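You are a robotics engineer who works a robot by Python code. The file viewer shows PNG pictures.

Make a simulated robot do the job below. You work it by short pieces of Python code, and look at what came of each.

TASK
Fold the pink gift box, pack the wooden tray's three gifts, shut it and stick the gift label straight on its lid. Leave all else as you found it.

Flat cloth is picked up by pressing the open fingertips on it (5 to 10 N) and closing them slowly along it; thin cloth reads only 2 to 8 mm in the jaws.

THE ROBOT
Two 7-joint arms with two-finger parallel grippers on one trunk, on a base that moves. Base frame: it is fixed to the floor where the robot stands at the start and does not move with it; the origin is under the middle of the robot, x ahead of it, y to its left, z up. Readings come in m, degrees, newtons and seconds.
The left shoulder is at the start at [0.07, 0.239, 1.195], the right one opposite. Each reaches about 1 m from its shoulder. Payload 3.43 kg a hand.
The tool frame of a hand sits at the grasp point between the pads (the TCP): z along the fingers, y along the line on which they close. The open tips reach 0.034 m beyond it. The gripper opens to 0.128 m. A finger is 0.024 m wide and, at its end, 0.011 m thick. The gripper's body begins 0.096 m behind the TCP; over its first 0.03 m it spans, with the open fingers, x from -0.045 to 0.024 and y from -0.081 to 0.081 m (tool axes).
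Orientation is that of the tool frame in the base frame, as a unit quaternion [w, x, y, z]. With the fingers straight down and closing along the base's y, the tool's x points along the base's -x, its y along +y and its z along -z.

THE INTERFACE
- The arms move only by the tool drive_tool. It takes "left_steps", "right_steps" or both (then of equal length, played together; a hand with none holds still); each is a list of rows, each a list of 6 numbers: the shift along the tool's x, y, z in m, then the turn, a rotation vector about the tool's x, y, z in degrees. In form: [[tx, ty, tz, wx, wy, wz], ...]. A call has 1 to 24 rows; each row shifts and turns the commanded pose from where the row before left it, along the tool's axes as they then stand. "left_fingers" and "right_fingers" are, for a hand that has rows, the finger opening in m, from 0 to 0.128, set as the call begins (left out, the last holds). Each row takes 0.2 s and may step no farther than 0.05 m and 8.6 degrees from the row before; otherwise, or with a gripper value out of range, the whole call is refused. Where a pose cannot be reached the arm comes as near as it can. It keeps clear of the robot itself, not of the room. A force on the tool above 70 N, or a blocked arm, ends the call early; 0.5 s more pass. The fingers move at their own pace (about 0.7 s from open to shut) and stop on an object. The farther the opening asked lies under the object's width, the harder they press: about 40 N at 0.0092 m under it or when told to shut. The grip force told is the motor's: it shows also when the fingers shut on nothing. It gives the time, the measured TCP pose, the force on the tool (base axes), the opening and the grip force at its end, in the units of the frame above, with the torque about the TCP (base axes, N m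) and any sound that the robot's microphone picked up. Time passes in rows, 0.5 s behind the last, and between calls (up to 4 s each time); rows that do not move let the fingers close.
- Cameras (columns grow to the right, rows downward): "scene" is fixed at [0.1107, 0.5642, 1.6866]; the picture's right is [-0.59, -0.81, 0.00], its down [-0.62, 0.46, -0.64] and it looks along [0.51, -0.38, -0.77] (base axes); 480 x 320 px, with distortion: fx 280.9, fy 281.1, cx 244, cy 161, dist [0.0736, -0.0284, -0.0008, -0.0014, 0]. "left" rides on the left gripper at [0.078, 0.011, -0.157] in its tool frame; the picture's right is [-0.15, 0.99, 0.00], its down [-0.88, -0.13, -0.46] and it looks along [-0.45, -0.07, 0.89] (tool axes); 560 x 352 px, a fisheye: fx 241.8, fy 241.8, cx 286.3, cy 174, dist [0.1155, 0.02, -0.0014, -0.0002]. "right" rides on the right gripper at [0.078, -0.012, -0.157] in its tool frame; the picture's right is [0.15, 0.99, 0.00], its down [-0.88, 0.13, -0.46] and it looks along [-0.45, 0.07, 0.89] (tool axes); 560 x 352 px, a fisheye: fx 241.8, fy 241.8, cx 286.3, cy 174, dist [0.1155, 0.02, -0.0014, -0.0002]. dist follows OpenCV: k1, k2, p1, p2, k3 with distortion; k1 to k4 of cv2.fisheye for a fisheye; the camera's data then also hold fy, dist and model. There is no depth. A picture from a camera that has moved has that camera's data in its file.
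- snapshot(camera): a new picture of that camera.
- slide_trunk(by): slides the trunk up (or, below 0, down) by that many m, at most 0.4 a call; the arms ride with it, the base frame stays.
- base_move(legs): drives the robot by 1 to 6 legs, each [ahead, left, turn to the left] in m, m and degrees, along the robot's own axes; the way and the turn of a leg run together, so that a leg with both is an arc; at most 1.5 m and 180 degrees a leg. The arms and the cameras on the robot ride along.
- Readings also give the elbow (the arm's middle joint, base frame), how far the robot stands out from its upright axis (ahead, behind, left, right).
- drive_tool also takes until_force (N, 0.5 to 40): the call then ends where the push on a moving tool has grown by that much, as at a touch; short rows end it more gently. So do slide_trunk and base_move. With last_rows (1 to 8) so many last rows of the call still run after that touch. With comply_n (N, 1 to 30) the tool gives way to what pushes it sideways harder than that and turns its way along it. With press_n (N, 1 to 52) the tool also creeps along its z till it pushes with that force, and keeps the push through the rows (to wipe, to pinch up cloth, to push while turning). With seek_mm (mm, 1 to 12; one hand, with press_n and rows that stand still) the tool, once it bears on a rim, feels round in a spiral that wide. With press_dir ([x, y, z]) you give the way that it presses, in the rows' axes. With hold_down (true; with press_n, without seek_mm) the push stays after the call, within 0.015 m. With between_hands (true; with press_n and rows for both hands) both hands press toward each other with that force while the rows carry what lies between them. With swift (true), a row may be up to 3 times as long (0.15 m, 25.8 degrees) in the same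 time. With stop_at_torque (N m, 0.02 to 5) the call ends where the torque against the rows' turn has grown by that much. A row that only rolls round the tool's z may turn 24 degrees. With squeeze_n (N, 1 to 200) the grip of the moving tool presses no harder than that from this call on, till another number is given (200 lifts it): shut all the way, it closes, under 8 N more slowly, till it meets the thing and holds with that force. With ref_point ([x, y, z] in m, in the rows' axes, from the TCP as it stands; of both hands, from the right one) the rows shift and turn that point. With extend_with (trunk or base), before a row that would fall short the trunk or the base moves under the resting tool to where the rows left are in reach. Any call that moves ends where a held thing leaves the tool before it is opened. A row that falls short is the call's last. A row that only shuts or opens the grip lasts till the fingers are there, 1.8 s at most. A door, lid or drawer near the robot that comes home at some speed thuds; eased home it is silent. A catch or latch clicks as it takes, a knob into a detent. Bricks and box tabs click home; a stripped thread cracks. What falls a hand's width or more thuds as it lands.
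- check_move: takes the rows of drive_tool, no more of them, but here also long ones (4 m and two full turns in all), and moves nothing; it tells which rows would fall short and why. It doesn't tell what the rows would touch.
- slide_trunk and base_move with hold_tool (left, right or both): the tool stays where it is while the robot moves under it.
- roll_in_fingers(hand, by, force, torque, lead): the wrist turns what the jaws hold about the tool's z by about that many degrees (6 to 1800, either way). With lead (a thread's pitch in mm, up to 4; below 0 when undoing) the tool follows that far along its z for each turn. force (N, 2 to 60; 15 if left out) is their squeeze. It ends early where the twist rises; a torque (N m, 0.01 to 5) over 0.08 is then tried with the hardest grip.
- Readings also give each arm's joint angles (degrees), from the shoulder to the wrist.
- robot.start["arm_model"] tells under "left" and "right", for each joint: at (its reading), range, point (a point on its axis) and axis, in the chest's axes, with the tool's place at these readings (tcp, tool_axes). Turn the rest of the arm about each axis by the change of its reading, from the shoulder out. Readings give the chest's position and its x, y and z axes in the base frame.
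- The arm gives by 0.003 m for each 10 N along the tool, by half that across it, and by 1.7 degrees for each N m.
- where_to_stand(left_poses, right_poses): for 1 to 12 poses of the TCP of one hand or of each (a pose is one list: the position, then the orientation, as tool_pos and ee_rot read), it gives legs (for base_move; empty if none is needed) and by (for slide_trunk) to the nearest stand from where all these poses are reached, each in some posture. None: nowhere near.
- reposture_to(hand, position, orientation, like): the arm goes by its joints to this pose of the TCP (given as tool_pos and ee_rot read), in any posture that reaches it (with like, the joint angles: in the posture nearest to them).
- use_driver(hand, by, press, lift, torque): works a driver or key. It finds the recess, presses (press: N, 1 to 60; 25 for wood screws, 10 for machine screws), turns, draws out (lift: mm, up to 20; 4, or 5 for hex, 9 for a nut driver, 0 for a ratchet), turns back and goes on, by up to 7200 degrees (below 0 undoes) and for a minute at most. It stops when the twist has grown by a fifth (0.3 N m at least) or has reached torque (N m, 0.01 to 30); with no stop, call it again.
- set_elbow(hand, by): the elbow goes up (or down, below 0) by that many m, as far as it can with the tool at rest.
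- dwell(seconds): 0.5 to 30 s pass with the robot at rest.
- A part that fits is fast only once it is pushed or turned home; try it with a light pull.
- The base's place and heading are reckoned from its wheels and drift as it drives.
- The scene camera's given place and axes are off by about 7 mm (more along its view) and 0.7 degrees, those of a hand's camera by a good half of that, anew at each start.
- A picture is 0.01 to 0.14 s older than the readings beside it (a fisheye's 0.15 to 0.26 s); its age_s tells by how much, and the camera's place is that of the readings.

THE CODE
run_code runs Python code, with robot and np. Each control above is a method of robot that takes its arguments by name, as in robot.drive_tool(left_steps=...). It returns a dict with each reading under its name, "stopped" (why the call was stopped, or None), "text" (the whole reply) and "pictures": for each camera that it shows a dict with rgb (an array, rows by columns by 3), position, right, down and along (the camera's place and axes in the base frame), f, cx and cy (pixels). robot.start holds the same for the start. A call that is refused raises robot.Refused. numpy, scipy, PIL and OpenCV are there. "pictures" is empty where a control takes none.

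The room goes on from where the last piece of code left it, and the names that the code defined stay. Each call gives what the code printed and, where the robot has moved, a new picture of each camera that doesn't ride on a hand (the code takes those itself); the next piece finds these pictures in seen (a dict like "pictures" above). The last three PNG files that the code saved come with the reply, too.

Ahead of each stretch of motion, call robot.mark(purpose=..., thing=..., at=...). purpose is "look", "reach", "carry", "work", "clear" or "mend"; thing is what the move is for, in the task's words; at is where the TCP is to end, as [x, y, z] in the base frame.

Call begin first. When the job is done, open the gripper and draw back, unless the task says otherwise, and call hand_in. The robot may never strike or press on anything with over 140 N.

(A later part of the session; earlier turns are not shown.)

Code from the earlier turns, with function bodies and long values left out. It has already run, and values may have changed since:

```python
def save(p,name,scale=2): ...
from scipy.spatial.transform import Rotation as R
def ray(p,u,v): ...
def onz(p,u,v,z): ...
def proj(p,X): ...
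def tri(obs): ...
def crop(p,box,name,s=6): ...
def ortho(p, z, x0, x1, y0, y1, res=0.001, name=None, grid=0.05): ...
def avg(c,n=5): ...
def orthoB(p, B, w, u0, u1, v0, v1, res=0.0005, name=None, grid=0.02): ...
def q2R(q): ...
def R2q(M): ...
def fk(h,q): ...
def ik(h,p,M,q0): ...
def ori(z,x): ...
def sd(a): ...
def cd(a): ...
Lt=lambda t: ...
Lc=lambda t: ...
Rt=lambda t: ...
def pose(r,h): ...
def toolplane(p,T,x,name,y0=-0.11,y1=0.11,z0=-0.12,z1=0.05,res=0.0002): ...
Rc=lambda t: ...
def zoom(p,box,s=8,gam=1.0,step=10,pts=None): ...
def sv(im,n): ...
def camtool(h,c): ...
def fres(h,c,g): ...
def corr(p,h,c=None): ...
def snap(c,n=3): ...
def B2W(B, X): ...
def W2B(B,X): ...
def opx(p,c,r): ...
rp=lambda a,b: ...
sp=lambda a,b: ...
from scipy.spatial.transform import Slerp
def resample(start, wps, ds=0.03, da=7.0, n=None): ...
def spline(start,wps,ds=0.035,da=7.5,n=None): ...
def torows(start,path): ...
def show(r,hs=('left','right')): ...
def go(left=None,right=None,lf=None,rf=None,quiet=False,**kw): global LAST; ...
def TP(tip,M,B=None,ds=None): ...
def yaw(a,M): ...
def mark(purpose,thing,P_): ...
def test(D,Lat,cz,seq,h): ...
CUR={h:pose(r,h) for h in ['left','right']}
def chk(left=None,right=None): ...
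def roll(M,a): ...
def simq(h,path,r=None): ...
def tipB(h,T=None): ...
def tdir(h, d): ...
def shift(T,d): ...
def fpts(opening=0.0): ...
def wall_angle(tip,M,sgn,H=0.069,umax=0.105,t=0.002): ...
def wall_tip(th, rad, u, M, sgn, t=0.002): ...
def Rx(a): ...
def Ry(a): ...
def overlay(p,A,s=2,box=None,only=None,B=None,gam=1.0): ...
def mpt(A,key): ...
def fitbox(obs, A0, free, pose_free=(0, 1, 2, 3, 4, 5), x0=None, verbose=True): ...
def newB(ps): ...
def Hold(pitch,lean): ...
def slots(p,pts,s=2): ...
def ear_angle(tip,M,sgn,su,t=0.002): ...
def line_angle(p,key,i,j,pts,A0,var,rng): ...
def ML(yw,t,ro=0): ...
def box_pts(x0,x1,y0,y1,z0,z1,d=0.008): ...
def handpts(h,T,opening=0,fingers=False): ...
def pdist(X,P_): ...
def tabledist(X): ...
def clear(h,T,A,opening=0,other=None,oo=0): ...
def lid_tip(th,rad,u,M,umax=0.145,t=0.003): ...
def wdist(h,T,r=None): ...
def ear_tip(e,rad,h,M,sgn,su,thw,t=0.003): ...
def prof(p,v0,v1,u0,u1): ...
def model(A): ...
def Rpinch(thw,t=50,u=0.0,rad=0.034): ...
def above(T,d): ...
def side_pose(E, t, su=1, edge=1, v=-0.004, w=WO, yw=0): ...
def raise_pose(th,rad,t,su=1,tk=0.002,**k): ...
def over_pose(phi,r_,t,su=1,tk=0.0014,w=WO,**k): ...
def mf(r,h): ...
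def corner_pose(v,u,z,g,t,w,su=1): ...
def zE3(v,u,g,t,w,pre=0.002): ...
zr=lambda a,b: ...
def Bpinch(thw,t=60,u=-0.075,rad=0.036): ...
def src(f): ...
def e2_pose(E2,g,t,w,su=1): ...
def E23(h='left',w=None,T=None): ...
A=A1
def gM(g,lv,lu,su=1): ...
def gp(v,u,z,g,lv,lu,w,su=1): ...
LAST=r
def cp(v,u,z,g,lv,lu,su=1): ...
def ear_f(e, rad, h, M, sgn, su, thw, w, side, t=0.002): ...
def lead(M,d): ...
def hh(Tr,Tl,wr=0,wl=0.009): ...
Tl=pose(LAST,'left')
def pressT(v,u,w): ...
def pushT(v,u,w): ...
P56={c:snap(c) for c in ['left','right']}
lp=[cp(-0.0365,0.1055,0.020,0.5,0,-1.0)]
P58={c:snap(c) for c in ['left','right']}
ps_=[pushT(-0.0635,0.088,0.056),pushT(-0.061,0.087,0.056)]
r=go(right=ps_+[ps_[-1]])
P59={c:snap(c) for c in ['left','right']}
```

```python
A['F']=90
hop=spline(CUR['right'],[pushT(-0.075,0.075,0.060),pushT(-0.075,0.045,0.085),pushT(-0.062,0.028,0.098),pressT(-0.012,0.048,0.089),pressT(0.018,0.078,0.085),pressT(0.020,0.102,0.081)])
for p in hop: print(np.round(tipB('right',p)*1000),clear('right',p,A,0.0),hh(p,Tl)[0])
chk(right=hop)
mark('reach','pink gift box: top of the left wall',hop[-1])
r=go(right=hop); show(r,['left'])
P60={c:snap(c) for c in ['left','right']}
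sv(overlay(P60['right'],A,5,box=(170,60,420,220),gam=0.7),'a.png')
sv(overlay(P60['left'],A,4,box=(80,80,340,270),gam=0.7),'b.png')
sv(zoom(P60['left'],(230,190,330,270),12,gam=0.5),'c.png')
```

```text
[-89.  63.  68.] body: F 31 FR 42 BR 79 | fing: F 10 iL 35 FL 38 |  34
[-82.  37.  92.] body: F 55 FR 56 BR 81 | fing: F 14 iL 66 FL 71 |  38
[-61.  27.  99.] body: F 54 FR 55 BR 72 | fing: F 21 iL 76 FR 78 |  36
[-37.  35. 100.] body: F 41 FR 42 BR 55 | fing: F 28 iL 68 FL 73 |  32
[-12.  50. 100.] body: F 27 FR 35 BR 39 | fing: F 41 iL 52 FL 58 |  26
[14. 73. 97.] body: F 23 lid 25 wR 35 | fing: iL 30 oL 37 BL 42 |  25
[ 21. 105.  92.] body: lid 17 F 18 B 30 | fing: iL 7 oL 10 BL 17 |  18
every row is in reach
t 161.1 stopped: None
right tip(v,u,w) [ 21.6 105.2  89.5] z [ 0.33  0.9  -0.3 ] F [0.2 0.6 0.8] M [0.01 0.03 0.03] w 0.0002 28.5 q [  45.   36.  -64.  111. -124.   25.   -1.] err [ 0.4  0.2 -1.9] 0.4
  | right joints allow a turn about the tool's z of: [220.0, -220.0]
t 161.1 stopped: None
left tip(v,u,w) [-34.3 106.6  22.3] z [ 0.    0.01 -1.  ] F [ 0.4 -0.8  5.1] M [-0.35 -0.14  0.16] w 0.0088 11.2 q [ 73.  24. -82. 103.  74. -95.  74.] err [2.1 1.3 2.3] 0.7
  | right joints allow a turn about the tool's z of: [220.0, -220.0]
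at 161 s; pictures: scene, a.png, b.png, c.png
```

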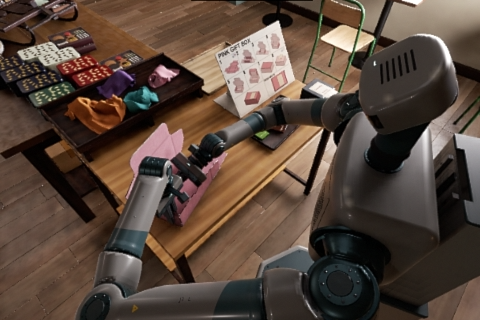

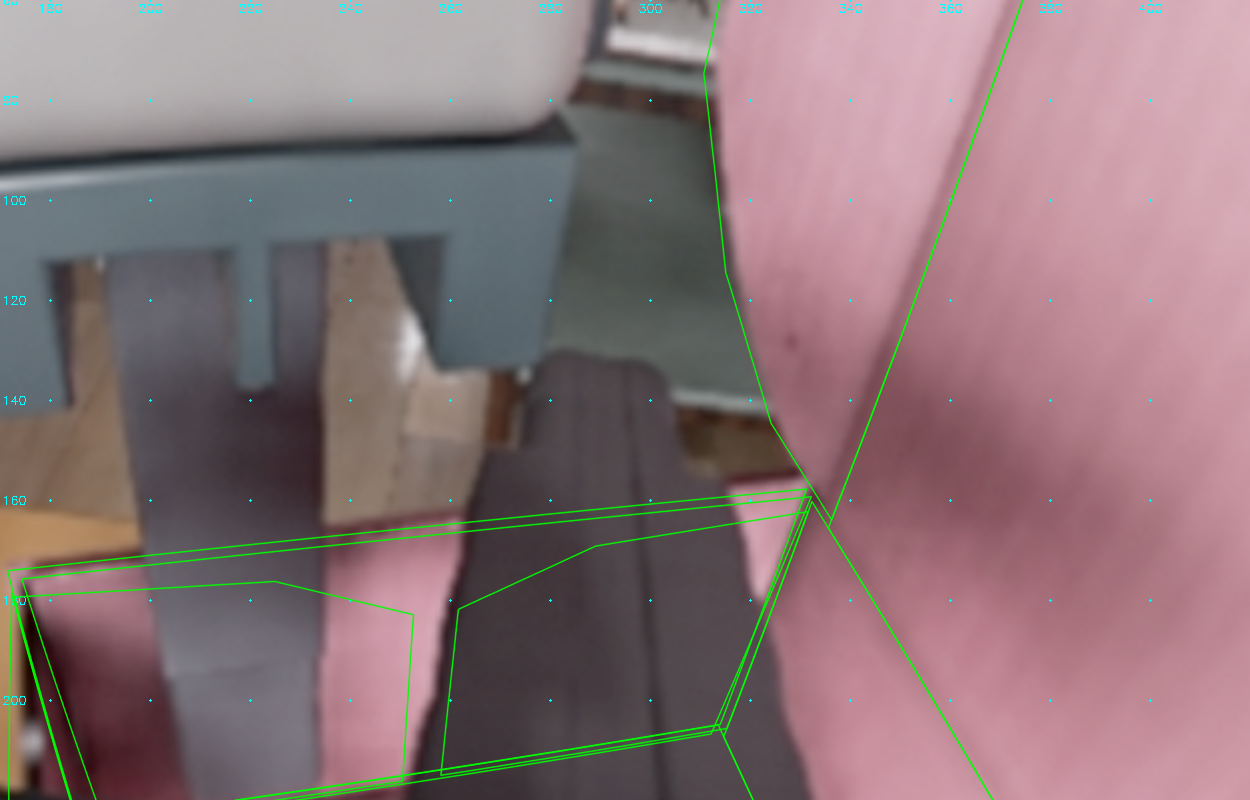

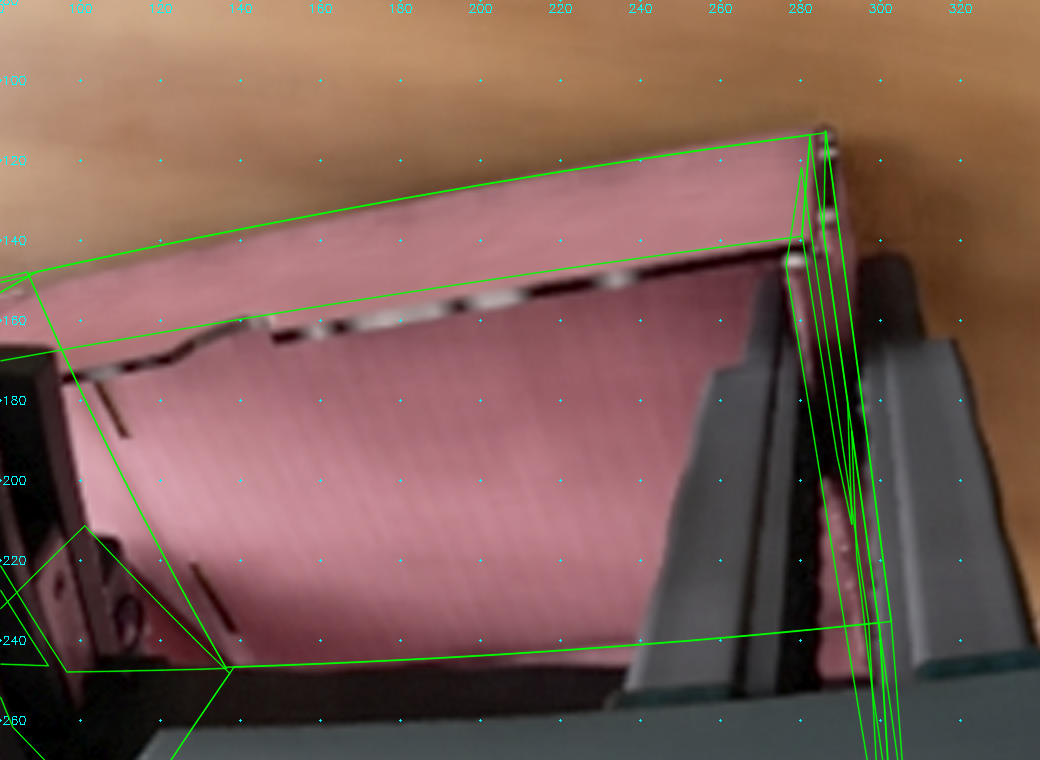

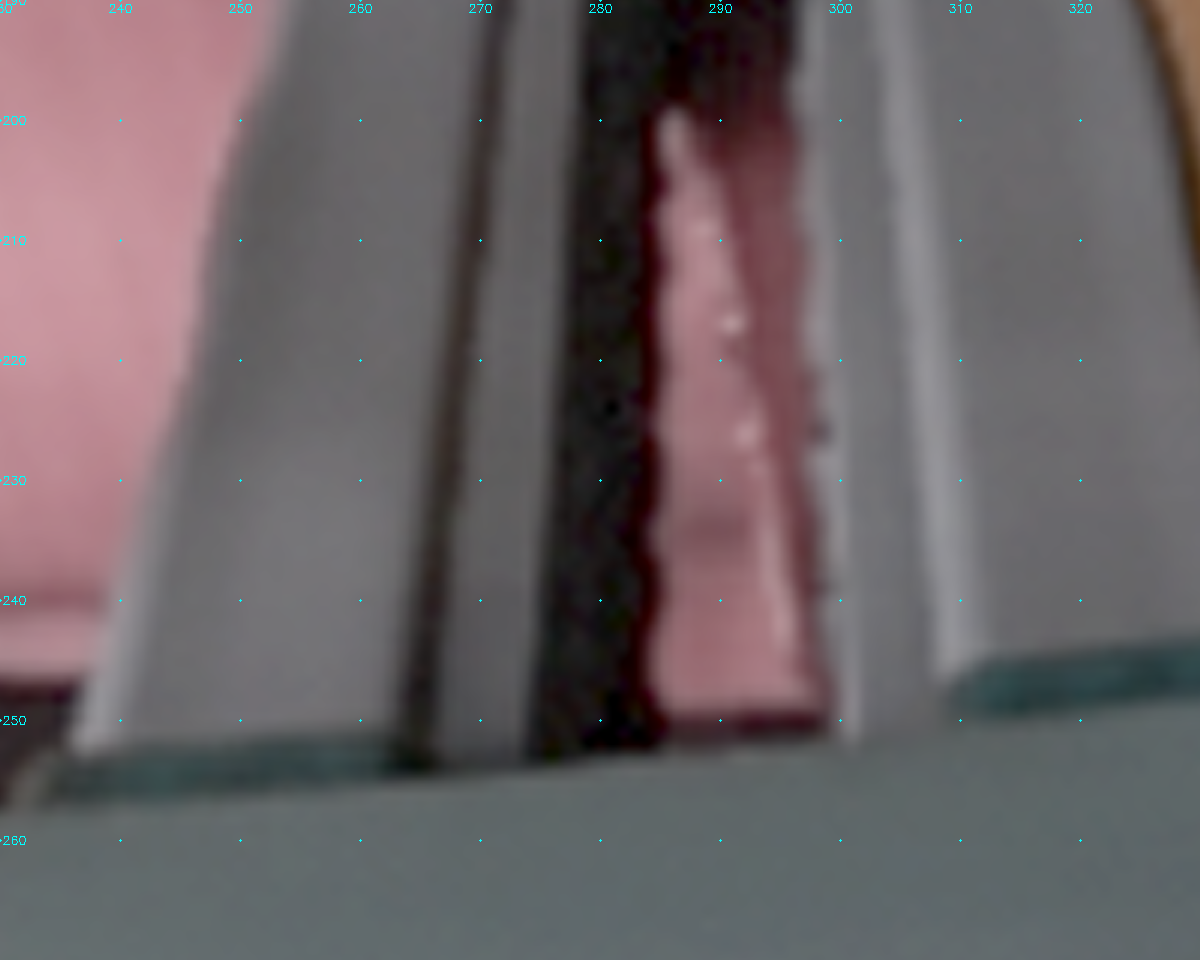

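```python
pp=[pressT(0.020,0.1035,w) for w in (0.077,0.073,0.070,0.067,0.064)]
mark('work','pink gift box: top of the left wall',pp[-1])
r=go(right=pp+[pp[-1]]); show(r,['left'])
P61={c:snap(c) for c in ['left','right']}
sv(zoom(P61['right'],(160,130,380,260),5,gam=0.7),'a.png')
sv(zoom(P61['left'],(230,100,330,270),6,gam=0.5),'c.png')
```

```text
t 162.3 stopped: None
right tip(v,u,w) [ 22.8 107.2  84.1] z [ 0.33  0.9  -0.27] F [-2.3 -1.5 17.9] M [ 0.49 -0.1   0.02] w 0.0002 28.3 q [  44.   36.  -65.  110. -123.   22.   -4.] err [1.5 0.5 8.8] 1.3
  | right joints allow a turn about the tool's z of: [220.0, -220.0]
t 162.3 stopped: None
left tip(v,u,w) [-34.3 106.6  22.3] z [ 0.    0.01 -1.  ] F [ 2.7 -0.9  4.3] M [-0.31 -0.15  0.15] w 0.0088 11.4 q [ 72.  23. -82. 103.  74. -95.  74.] err [2.1 1.3 2.3] 0.7
  | right joints allow a turn about the tool's z of: [220.0, -220.0]
at 162 s; pictures: scene, a.png, c.png
```

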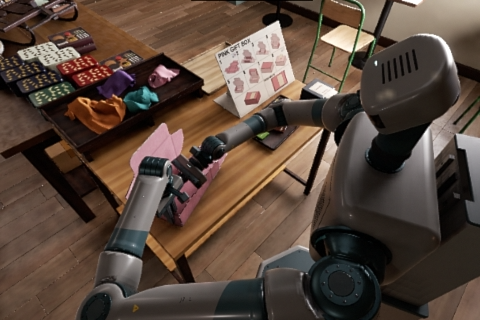

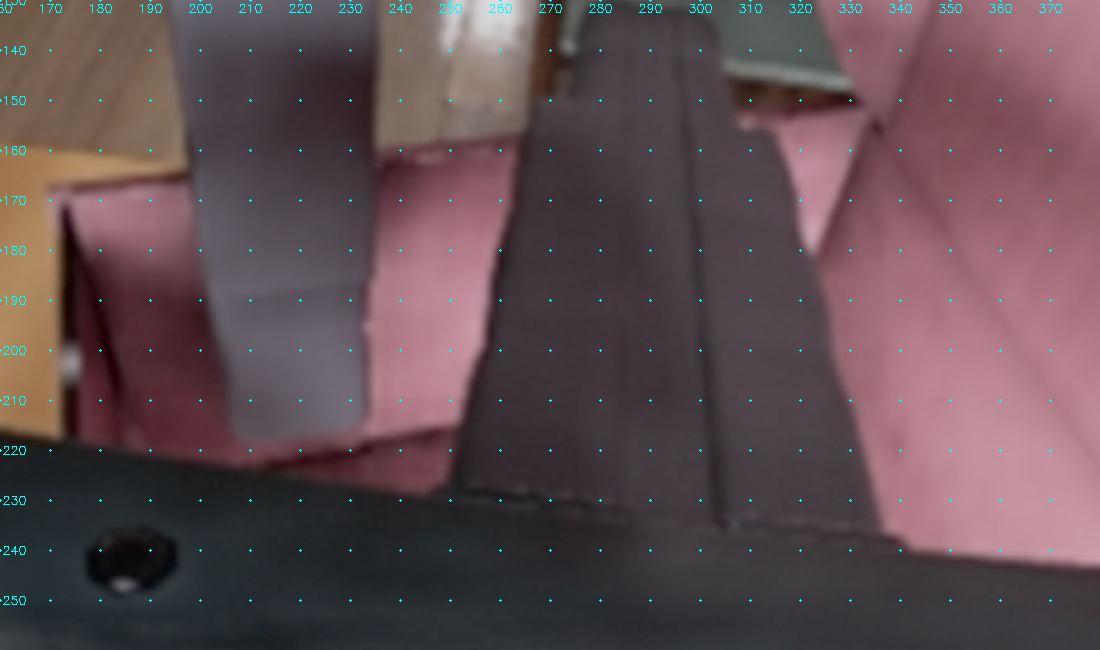

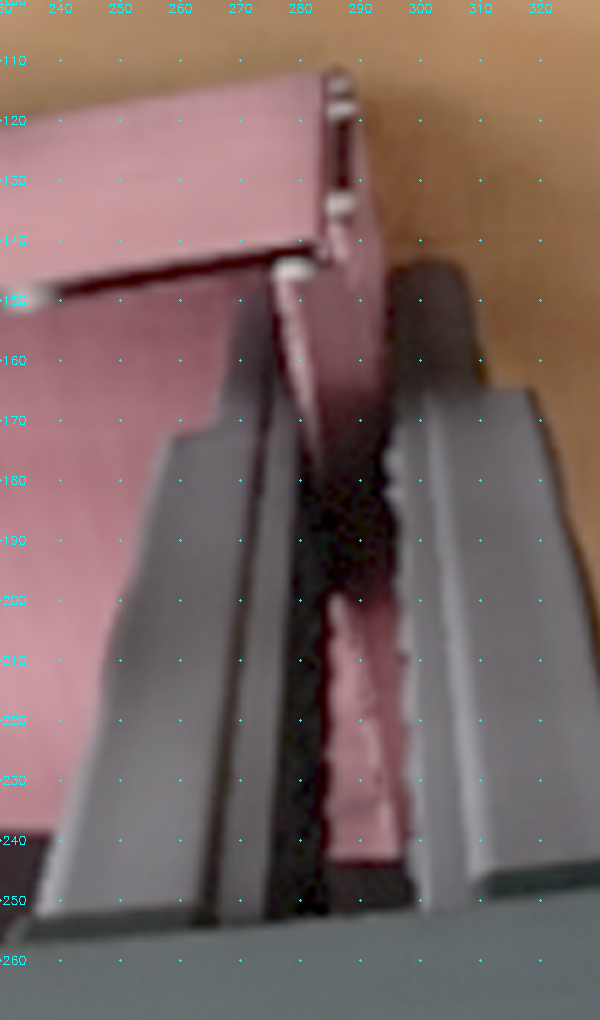

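```python
pp=[pressT(0.019,0.103,w) for w in (0.061,0.058,0.055,0.052)]
r=go(right=pp+[pp[-1]]); show(r,['left'])
P62={c:snap(c) for c in ['left','right']}
sv(zoom(P62['right'],(160,130,380,260),5,gam=0.7),'a.png')
sv(zoom(P62['left'],(230,100,330,270),6,gam=0.5),'c.png')
```

```text
t 163.7 stopped: None
right tip(v,u,w) [ 22.8 106.3  80.3] z [ 0.34  0.91 -0.25] F [-1.2 -6.7 34.8] M [ 0.87 -0.22  0.02] w 0.0002 28.3 q [  43.   36.  -66.  109. -122.   20.   -5.] err [ 2.4 -0.  16.1] 2.9
  | right joints allow a turn about the tool's z of: [220.0, -220.0]
  | heard: click, click
t 163.7 stopped: None
left tip(v,u,w) [-35.4 107.3  20. ] z [ 0.    0.01 -1.  ] F [ 3.6  1.5 -0.5] M [-0.22 -0.26  0.13] w 0.0097 11.4 q [ 72.  23. -82. 103.  74. -95.  73.] err [1. 2. 0.] 0.6
  | right joints allow a turn about the tool's z of: [220.0, -220.0]
  | heard: click, click
at 164 s; pictures: scene, a.png, c.png
```

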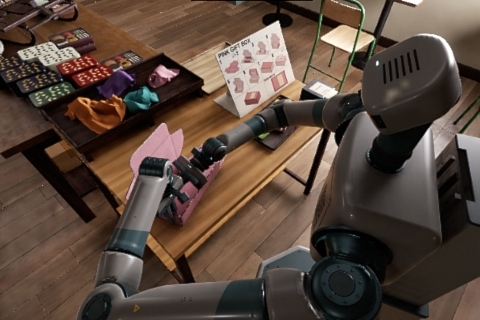

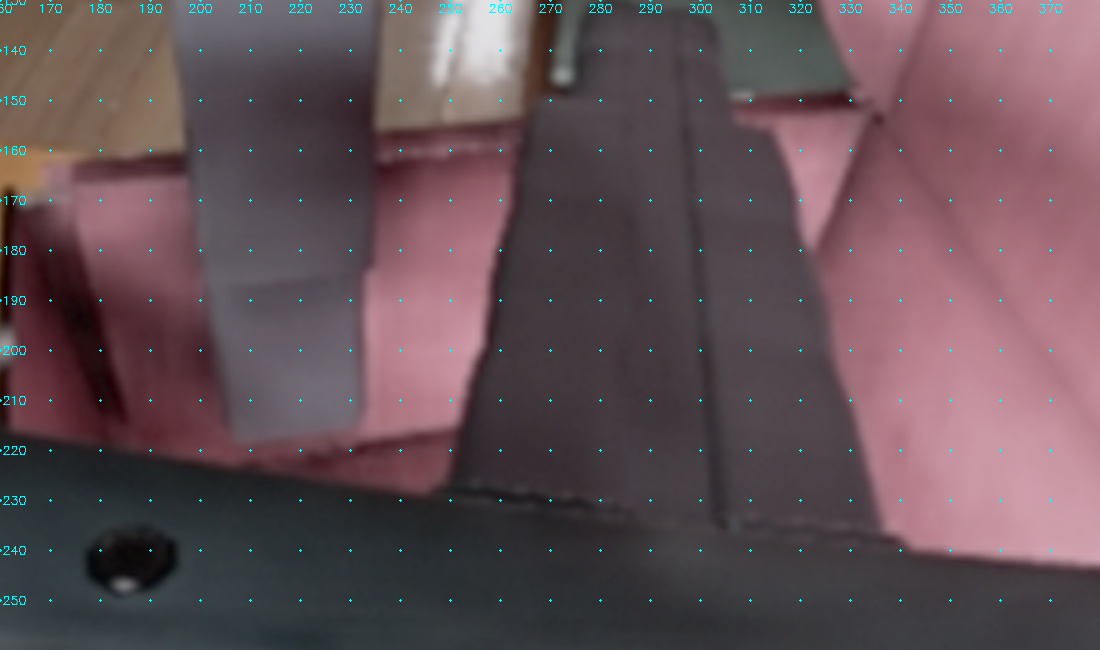

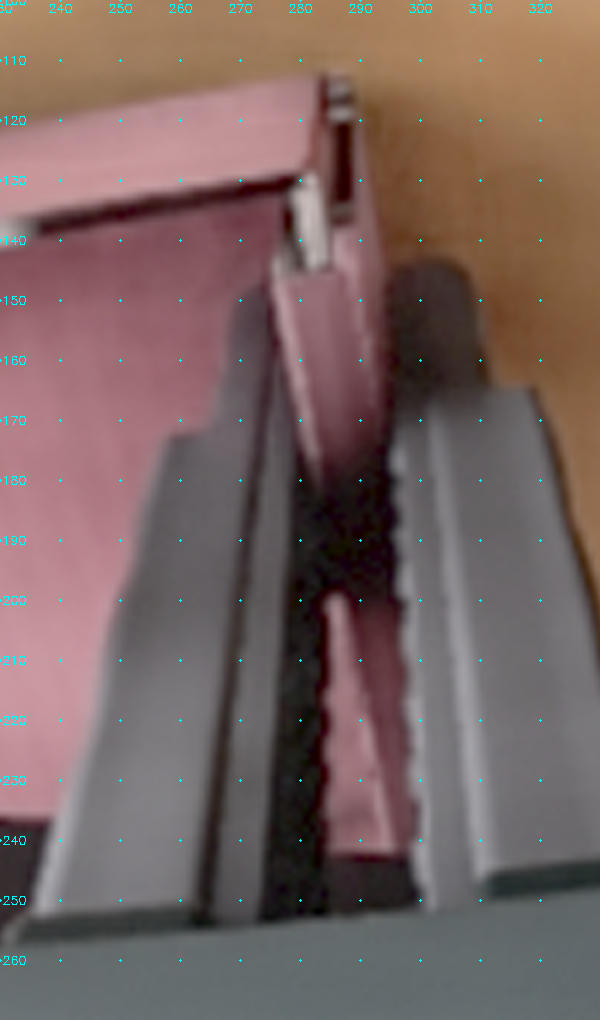

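```python
A.update(F=85.5,B=86,aL=90,iL=180)
M=Rc(60)
def earR(e,h=0.045,rad=0.043,t=0.002): return TP(ear_tip(e,rad,h,M,-1,-1,85.5,t=t),M)
e0=tipB('right',earR(0,t=0.012))
pr=spline(CUR['right'],[pressT(0.019,0.100,0.078),pressT(0.005,0.06,0.088),TP(np.array([-0.04,-0.02,0.103]),yaw(-10,Rc(66))),TP(np.array([-0.088,-0.105,0.098]),yaw(-3,Rc(61))),TP(e0+[-0.004,0.004,0.03],M),earR(0,t=0.012)])
for p in pr: print(np.round(tipB('right',p)*1000),clear('right',p,A,0.0),hh(p,Tl)[0])
chk(right=pr); simq('right',pr)
```

```text
[ 19. 100.  91.] body: F 18 lid 30 B 35 | fing: iL 10 oL 12 BL 17 |  20
[ 7. 66. 98.] body: F 25 BR 36 FR 39 | fing: iL 38 oL 44 FL 47 |  24
[ -9.  36. 101.] body: F 34 BR 37 FR 38 | fing: F 51 iL 68 FR 71 |  33
[-25.   6. 103.] body: FR 44 F 46 BR 53 | fing: F 44 FR 65 lid 89 |  41
[-42. -24. 103.] body: FR 53 wR 68 F 71 | fing: F 31 FR 55 BR 87 |  61
[-60. -55. 102.] body: FR 69 wR 81 BR 96 | fing: F 23 FR 41 BR 85 |  88
[-77. -85. 100.] body: FR 87 wR 100 BR 121 | fing: F 21 FR 26 base 90 |  118
[ -92. -114.   96.] body: FR 107 wR 120 iR 121 | fing: FR 21 F 25 oR 87 |  148
[ -99. -143.   74.] body: table 103 iR 104 FR 119 | fing: FR 14 F 39 table 66 |  182
[ -95. -147.   42.] body: table 71 iR 75 FR 107 | fing: FR 10 table 34 oR 36 |  199
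every row is in reach
2 [  49.   47.  -69.  116. -105.   22.  -15.] 0.0 elb [-0.24 -0.51  0.19]
5 [ 46.  59. -63. 119. -76.  34. -44.] 0.0 elb [-0.28 -0.57  0.23]
8 [ 40.  68. -58. 116. -60.  44. -66.] 0.0 elb [-0.34 -0.61  0.26]
9 [ 37.  66. -59. 113. -59.  44. -71.] 0.0 elb [-0.34 -0.61  0.24]
at 164 s; pictures: scene
```

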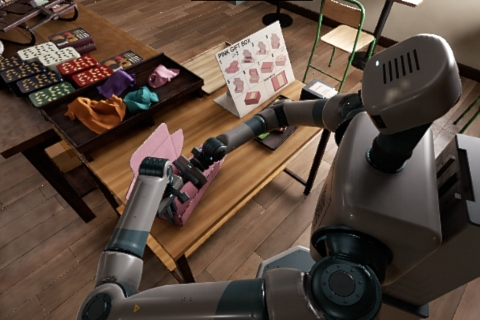

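```python
mark('reach','pink gift box: front right ear',pr[-1])
lp=[cp(-0.0355,0.106,0.018,0.5,0,-0.5),cp(-0.0355,0.106,0.015,0.5,0,0)]
r=go(left=lp,right=pr,squeeze_n=32)
P63={c:snap(c) for c in ['left','right']}
sv(overlay(P63['right'],A,2),'a.png')
sv(overlay(P63['left'],A,4,box=(0,80,340,270),gam=0.8),'b.png')
sv(zoom(P63['right'],(280,20,470,130),6,gam=0.7),'c.png')
```

```text
t 166.3 stopped: None
left tip(v,u,w) [-36. 107.  20.] z [ 0.  0. -1.] F [-0.6  2.5 11.9] M [ 0.11 -0.06  0.03] w 0.0085 39.7 q [ 72.  24. -82. 103.  74. -95.  73.] err [-0.5  0.9  5. ] 0.5
right tip(v,u,w) [ -94.2 -145.1   41.4] z [ 0.01  0.87 -0.5 ] F [-0.2 -0.7  0.1] M [-0.03 -0.02  0.  ] w 0.0002 28.0 q [ 42.  68. -66. 114. -57.  40. -73.] err [ 0.2  2.3 -0.8] 0.4
  | left joints allow a turn about the tool's z of: [240.0, -110.0]
  | right joints allow a turn about the tool's z of: [300.0, -110.0]
at 166 s; pictures: scene, a.png, b.png, c.png
```

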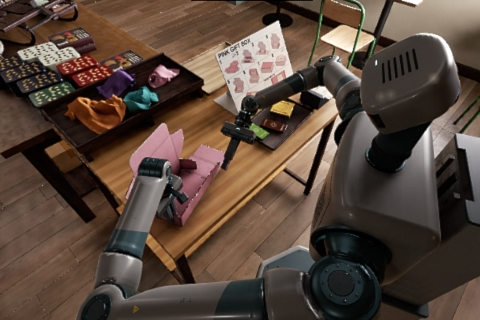

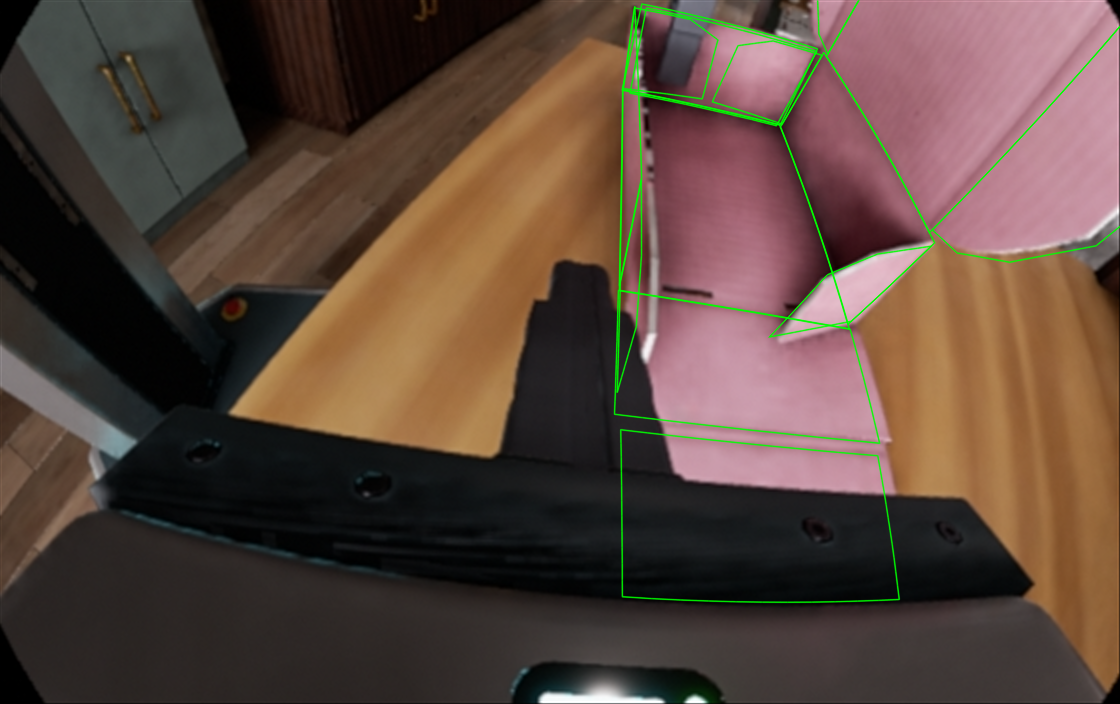

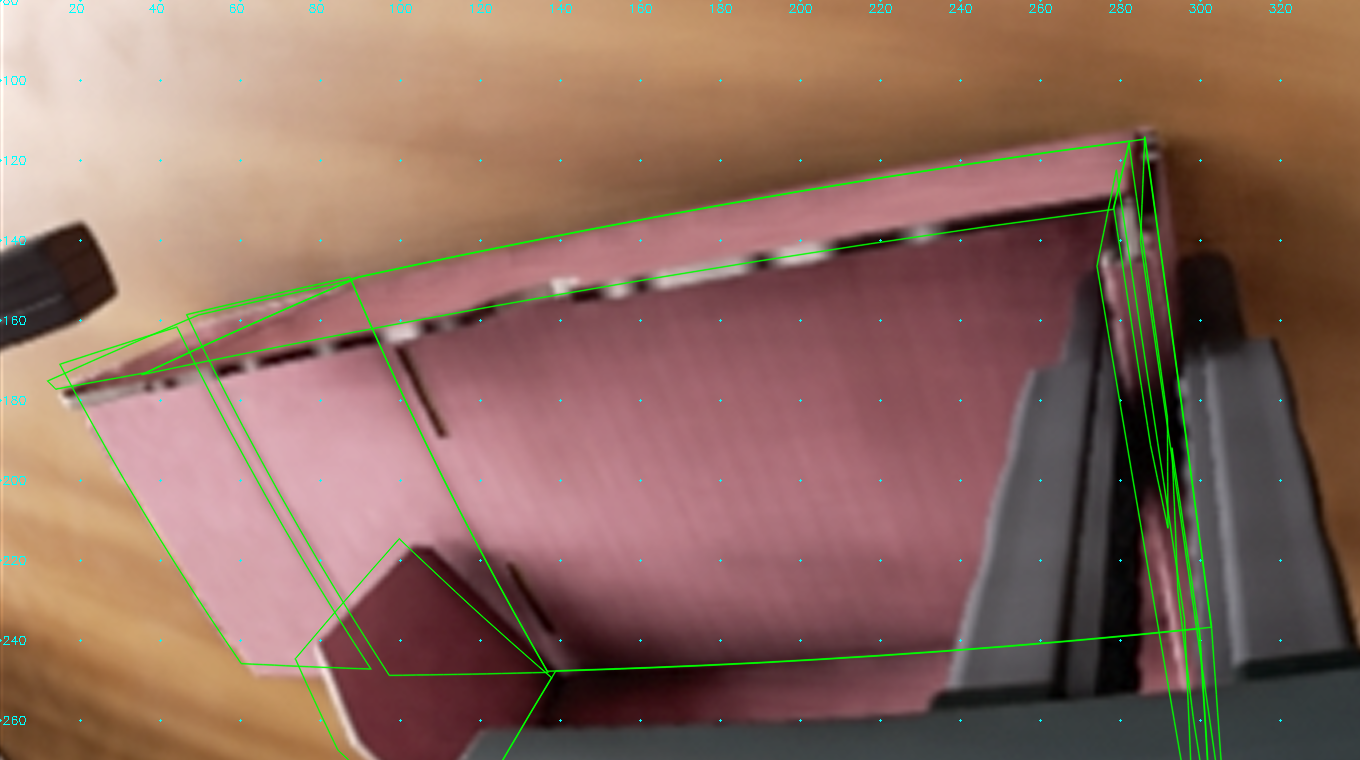

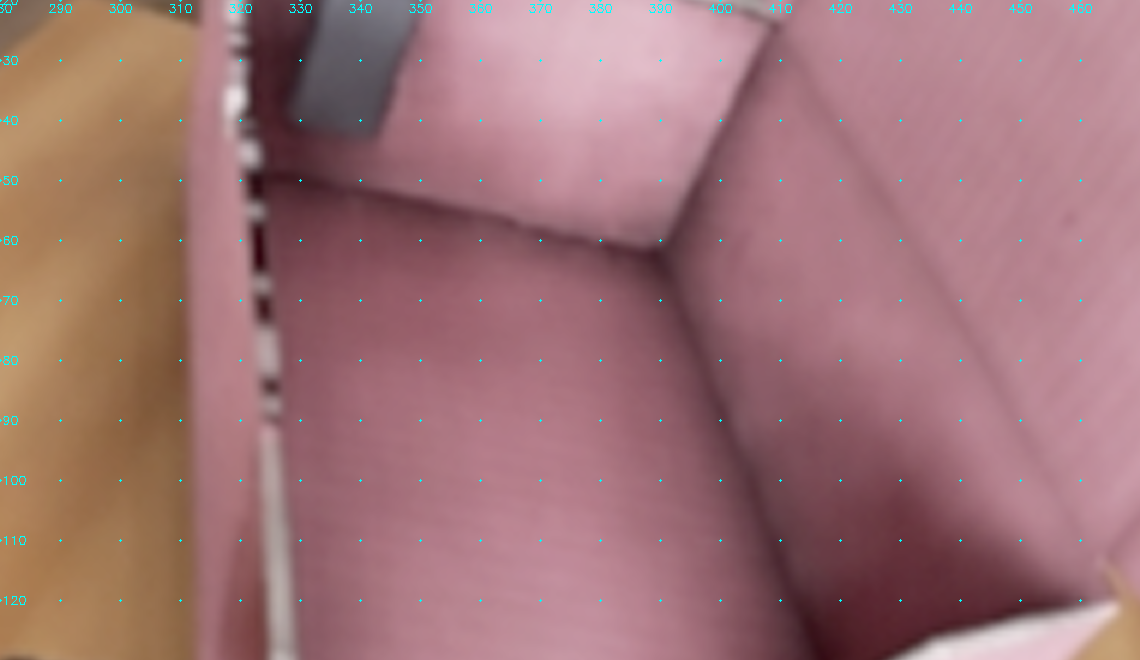

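```python
pL=snap('left',8); pR=snap('right',10)
from PIL import Image
ims=[zoom(p,(262,105,312,260),6,gam=0.5) for p in (P60['left'],P62['left'],pL)]
print(type(ims[0]))
sv(np.hstack([np.array(i) for i in ims]),'a.png')
sv(zoom(pR,(320,0,420,70),12,gam=0.7),'b.png')
sv(zoom(P56['right'],(315,60,450,140),9,gam=0.7),'c.png')
```

```text
<class 'numpy.ndarray'>
at 166 s; pictures: a.png, b.png, c.png
```

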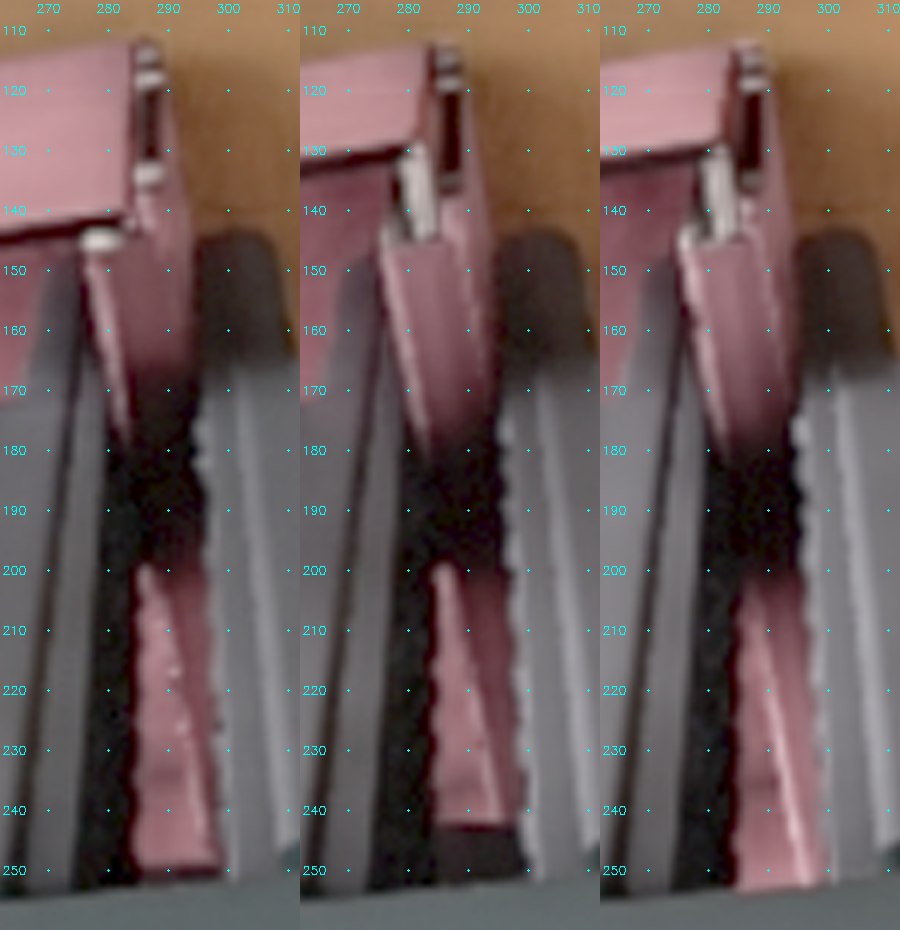

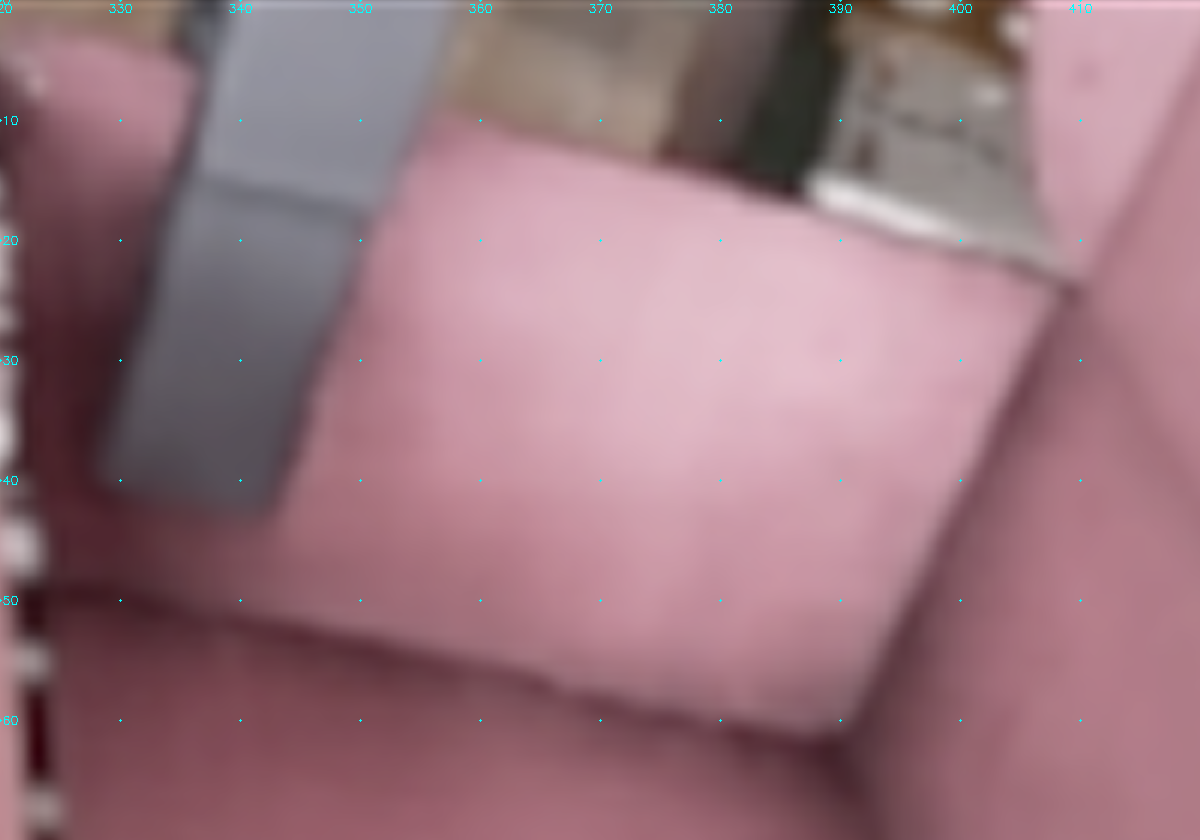

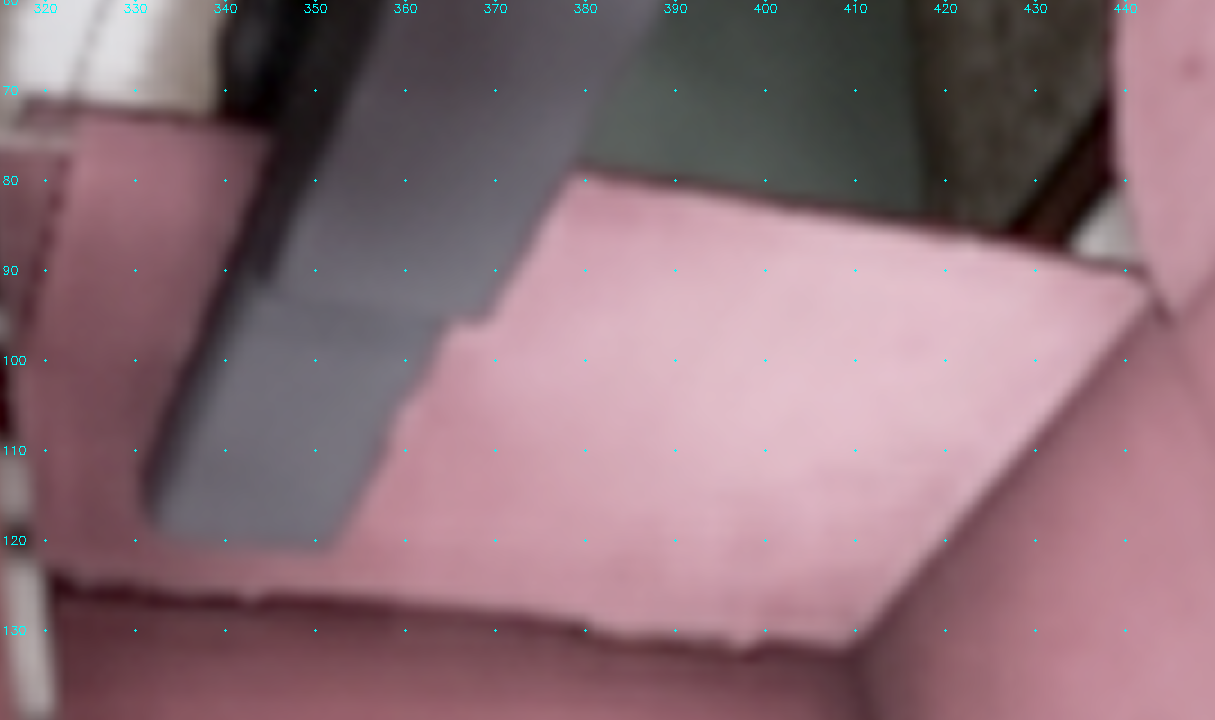

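```python
pL,pR=P63['left'],P63['right']
obs=[(pR,(-.0505,-.1005,0),331,144.3),(pR,(-.0225,-.1005,0),356,147.5),(pR,(.0225,-.1005,0),392.5,152.8),(pR,('oR',2),445,219.5),(pR,('B',3),466,120.5),(pR,(.0672,.0988,0),390.5,62.5),
 (pR,('FR',2),323,180),(pR,('BR',1),389.5,171),
 (pL,(-.0505,-.1005,0),100,167),(pL,(-.0225,-.1005,0),111,189),(pL,(.0225,-.1005,0),127.5,221),(pL,(.0505,-.1005,0),138,238),(pL,(-.069,.107,-.0012),287,112.5),(pL,('FR',2),16,179.5),(pL,('iR',2),63.5,248.5),(pL,('F',2),281,129.5),(pL,('BR',2),79,241)]
ps,A1=fitbox(obs,A,['F','B','BR'],pose_free=(0,1,5))
BX=newB(ps); A=A1
print(tipB('left',pose(LAST,'left')),E23('left',0,pose(LAST,'left'))[2:])
sv(overlay(pR,A,4,box=(280,0,560,260)),'a.png')
```

```text
pose [2.6 1.5 0.  0.  0.  1.1] {'F': 83.8, 'B': 90.7, 'BR': 67.2} res [ -0.4  -1.9  -0.6  -1.3  -0.   -0.7  -1.4  -0.3  -0.8  -1.8  -0.3   0.7
   0.7 -15.9  -2.9  -0.1  -0.2   1.2  -0.5   1.4  -0.1   1.5  -0.6   2.2
  -0.7   2.1  -2.   -0.6   0.5   1.1  -3.2   0.2  -1.4   1.3]
[-0.0364738   0.10623991  0.02000027] (np.float64(-0.16771768469170728), np.float64(0.22912233232331114))
at 166 s; pictures: a.png
```

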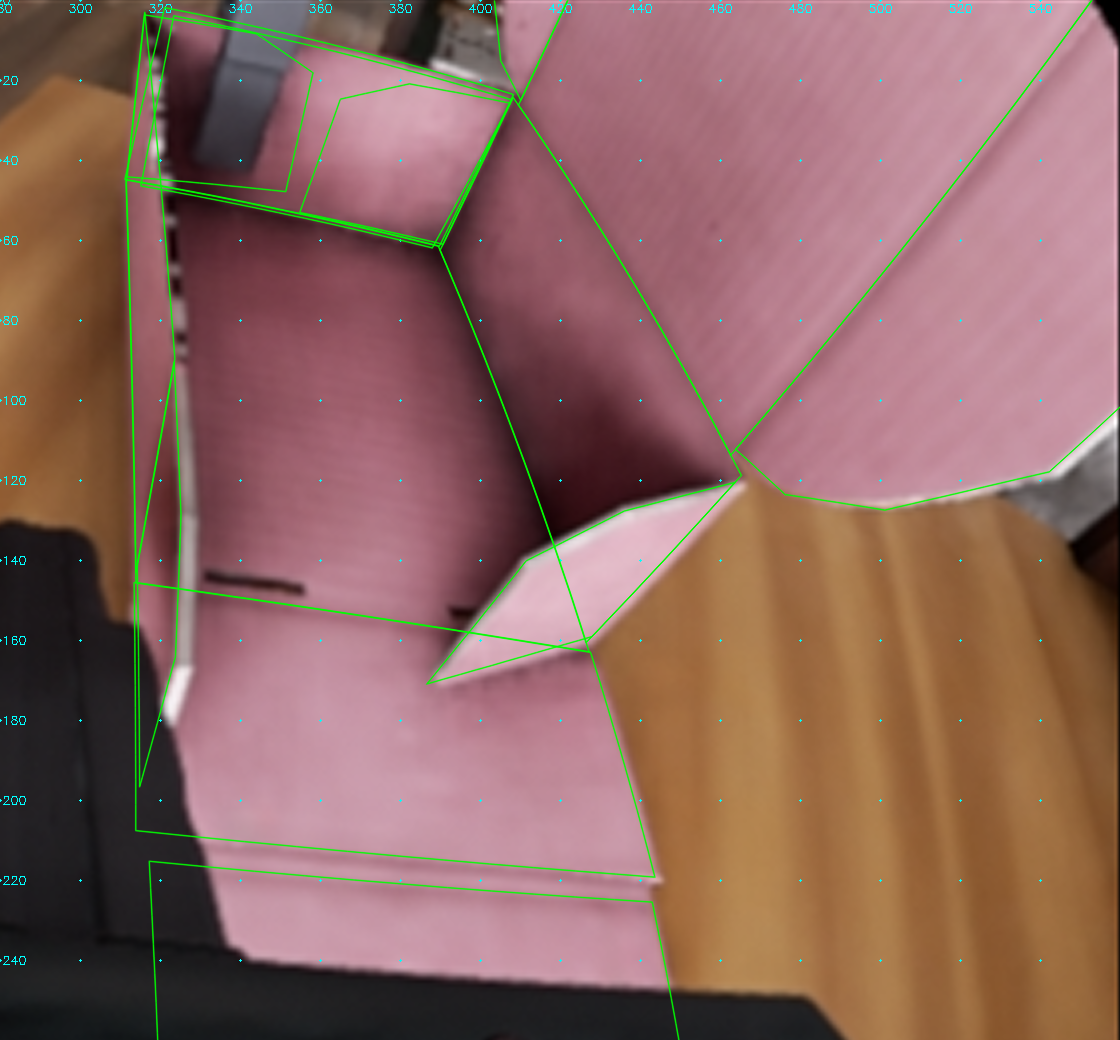

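```python
M=Rc(60)
def earR(e,h=0.045,rad=0.043,t=0.0015): return TP(ear_tip(e,rad,h,M,-1,-1,84.5,t=t),M)
fold=[earR(e) for e in (0,20,40,60,80,100,120,138)]
for p,e in zip(fold,(0,20,40,60,80,100,120,138)): print(e,np.round(tipB('right',p)*1000),clear('right',p,dict(A,FR=e),0))
A2=dict(A,FR=67)
under=lambda u,w=0.008: TP(np.array([-0.008,u,w]),Rt(42))
Mi=Slerp([0,1],R.from_matrix([Rc(60),Rt(42)]))
back=spline(fold[-1],[TP(np.array([-0.035,-0.11,0.045]),Mi(0.06).as_matrix()),TP(np.array([-0.035,-0.18,0.055]),Mi(0.35).as_matrix()),TP(np.array([-0.02,-0.25,0.052]),Mi(0.7).as_matrix()),TP(np.array([-0.009,-0.283,0.028]),Mi(0.95).as_matrix()),under(-0.278,0.010)],da=8)
for p in back: print(np.round(tipB('right',p)*1000),clear('right',p,A2,0))
chk(right=fold+back); simq('right',fold+back)
```

```text
0 [ -85. -148.   43.] body: table 71 iR 75 FR 107 | fing: FR 0 oR 33 table 35 | 
20 [ -71. -149.   41.] body: table 70 iR 75 FR 110 | fing: FR 0 oR 32 table 34 | 
40 [ -56. -144.   42.] body: table 70 iR 73 wR 99 | fing: FR 0 oR 32 table 34 | 
60 [ -44. -133.   43.] body: iR 71 table 71 wR 84 | fing: FR 0 F 30 oR 33 | 
80 [ -35. -119.   43.] body: wR 67 iR 70 table 72 | fing: FR 0 F 30 BR 32 | 
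100 [ -27. -104.   44.] body: wR 50 iR 70 table 72 | fing: FR 0 BR 24 oR 34 | 
120 [-27. -90.  44.] body: wR 38 iR 70 table 72 | fing: FR 0 BR 20 F 33 | 
138 [-34. -78.  44.] body: wR 33 iR 70 table 72 | fing: FR 1 BR 26 F 27 | 
[ -35. -112.   45.] body: wR 56 table 70 iR 71 | fing: FR 0 F 27 BR 31 | 
[ -36. -136.   48.] body: table 70 wR 71 iR 76 | fing: FR 3 BR 32 F 37 | 
[ -36. -155.   52.] body: table 72 wR 83 iR 88 | fing: FR 22 oR 41 BR 42 | 
[ -36. -174.   55.] body: table 73 wR 95 iR 101 | fing: FR 40 iR 43 oR 43 | 
[ -33. -192.   55.] body: table 73 wR 107 iR 116 | fing: iR 42 table 44 oR 49 | 
[ -30. -210.   54.] body: table 73 wR 120 iR 131 | fing: iR 42 table 44 oR 60 | 
[ -26. -228.   53.] body: table 75 wR 133 iR 144 | fing: iR 41 table 43 oR 72 | 
[ -22. -243.   52.] body: table 78 wR 144 iR 157 | fing: iR 41 table 43 oR 83 | 
[ -18. -258.   51.] body: table 81 wR 152 iR 167 | fing: table 42 iR 43 oR 93 | 
[ -13. -272.   45.] body: table 80 wR 161 iR 174 | fing: table 37 iR 45 oR 101 | 
[ -10. -282.   34.] body: table 76 wR 164 iR 174 | fing: table 27 iR 44 oR 104 | 
[  -8. -278.   10.] body: table 60 wR 154 iR 155 | fing: table 5 iR 25 oR 94 | 
every row is in reach
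2 [ 45.  63. -65. 105. -55.  48. -74.] 0.0 elb [-0.32 -0.58  0.24]
5 [ 49.  56. -66. 101. -58.  47. -70.] 0.0 elb [-0.28 -0.56  0.23]
8 [ 49.  58. -66. 102. -59.  49. -75.] 0.0 elb [-0.28 -0.56  0.23]
11 [ 49.  61. -62. 100. -58.  59. -99.] 0.0 elb [-0.3  -0.58  0.25]
14 [  49.   63.  -59.   96.  -60.   66. -123.] 0.0 elb [-0.31 -0.59  0.26]
17 [  49.   64.  -57.   93.  -64.   70. -147.] 0.0 elb [-0.31 -0.59  0.27]
19 [  46.   64.  -56.   92.  -69.   67. -162.] 0.0 elb [-0.32 -0.59  0.26]
at 166 s; pictures: scene
```

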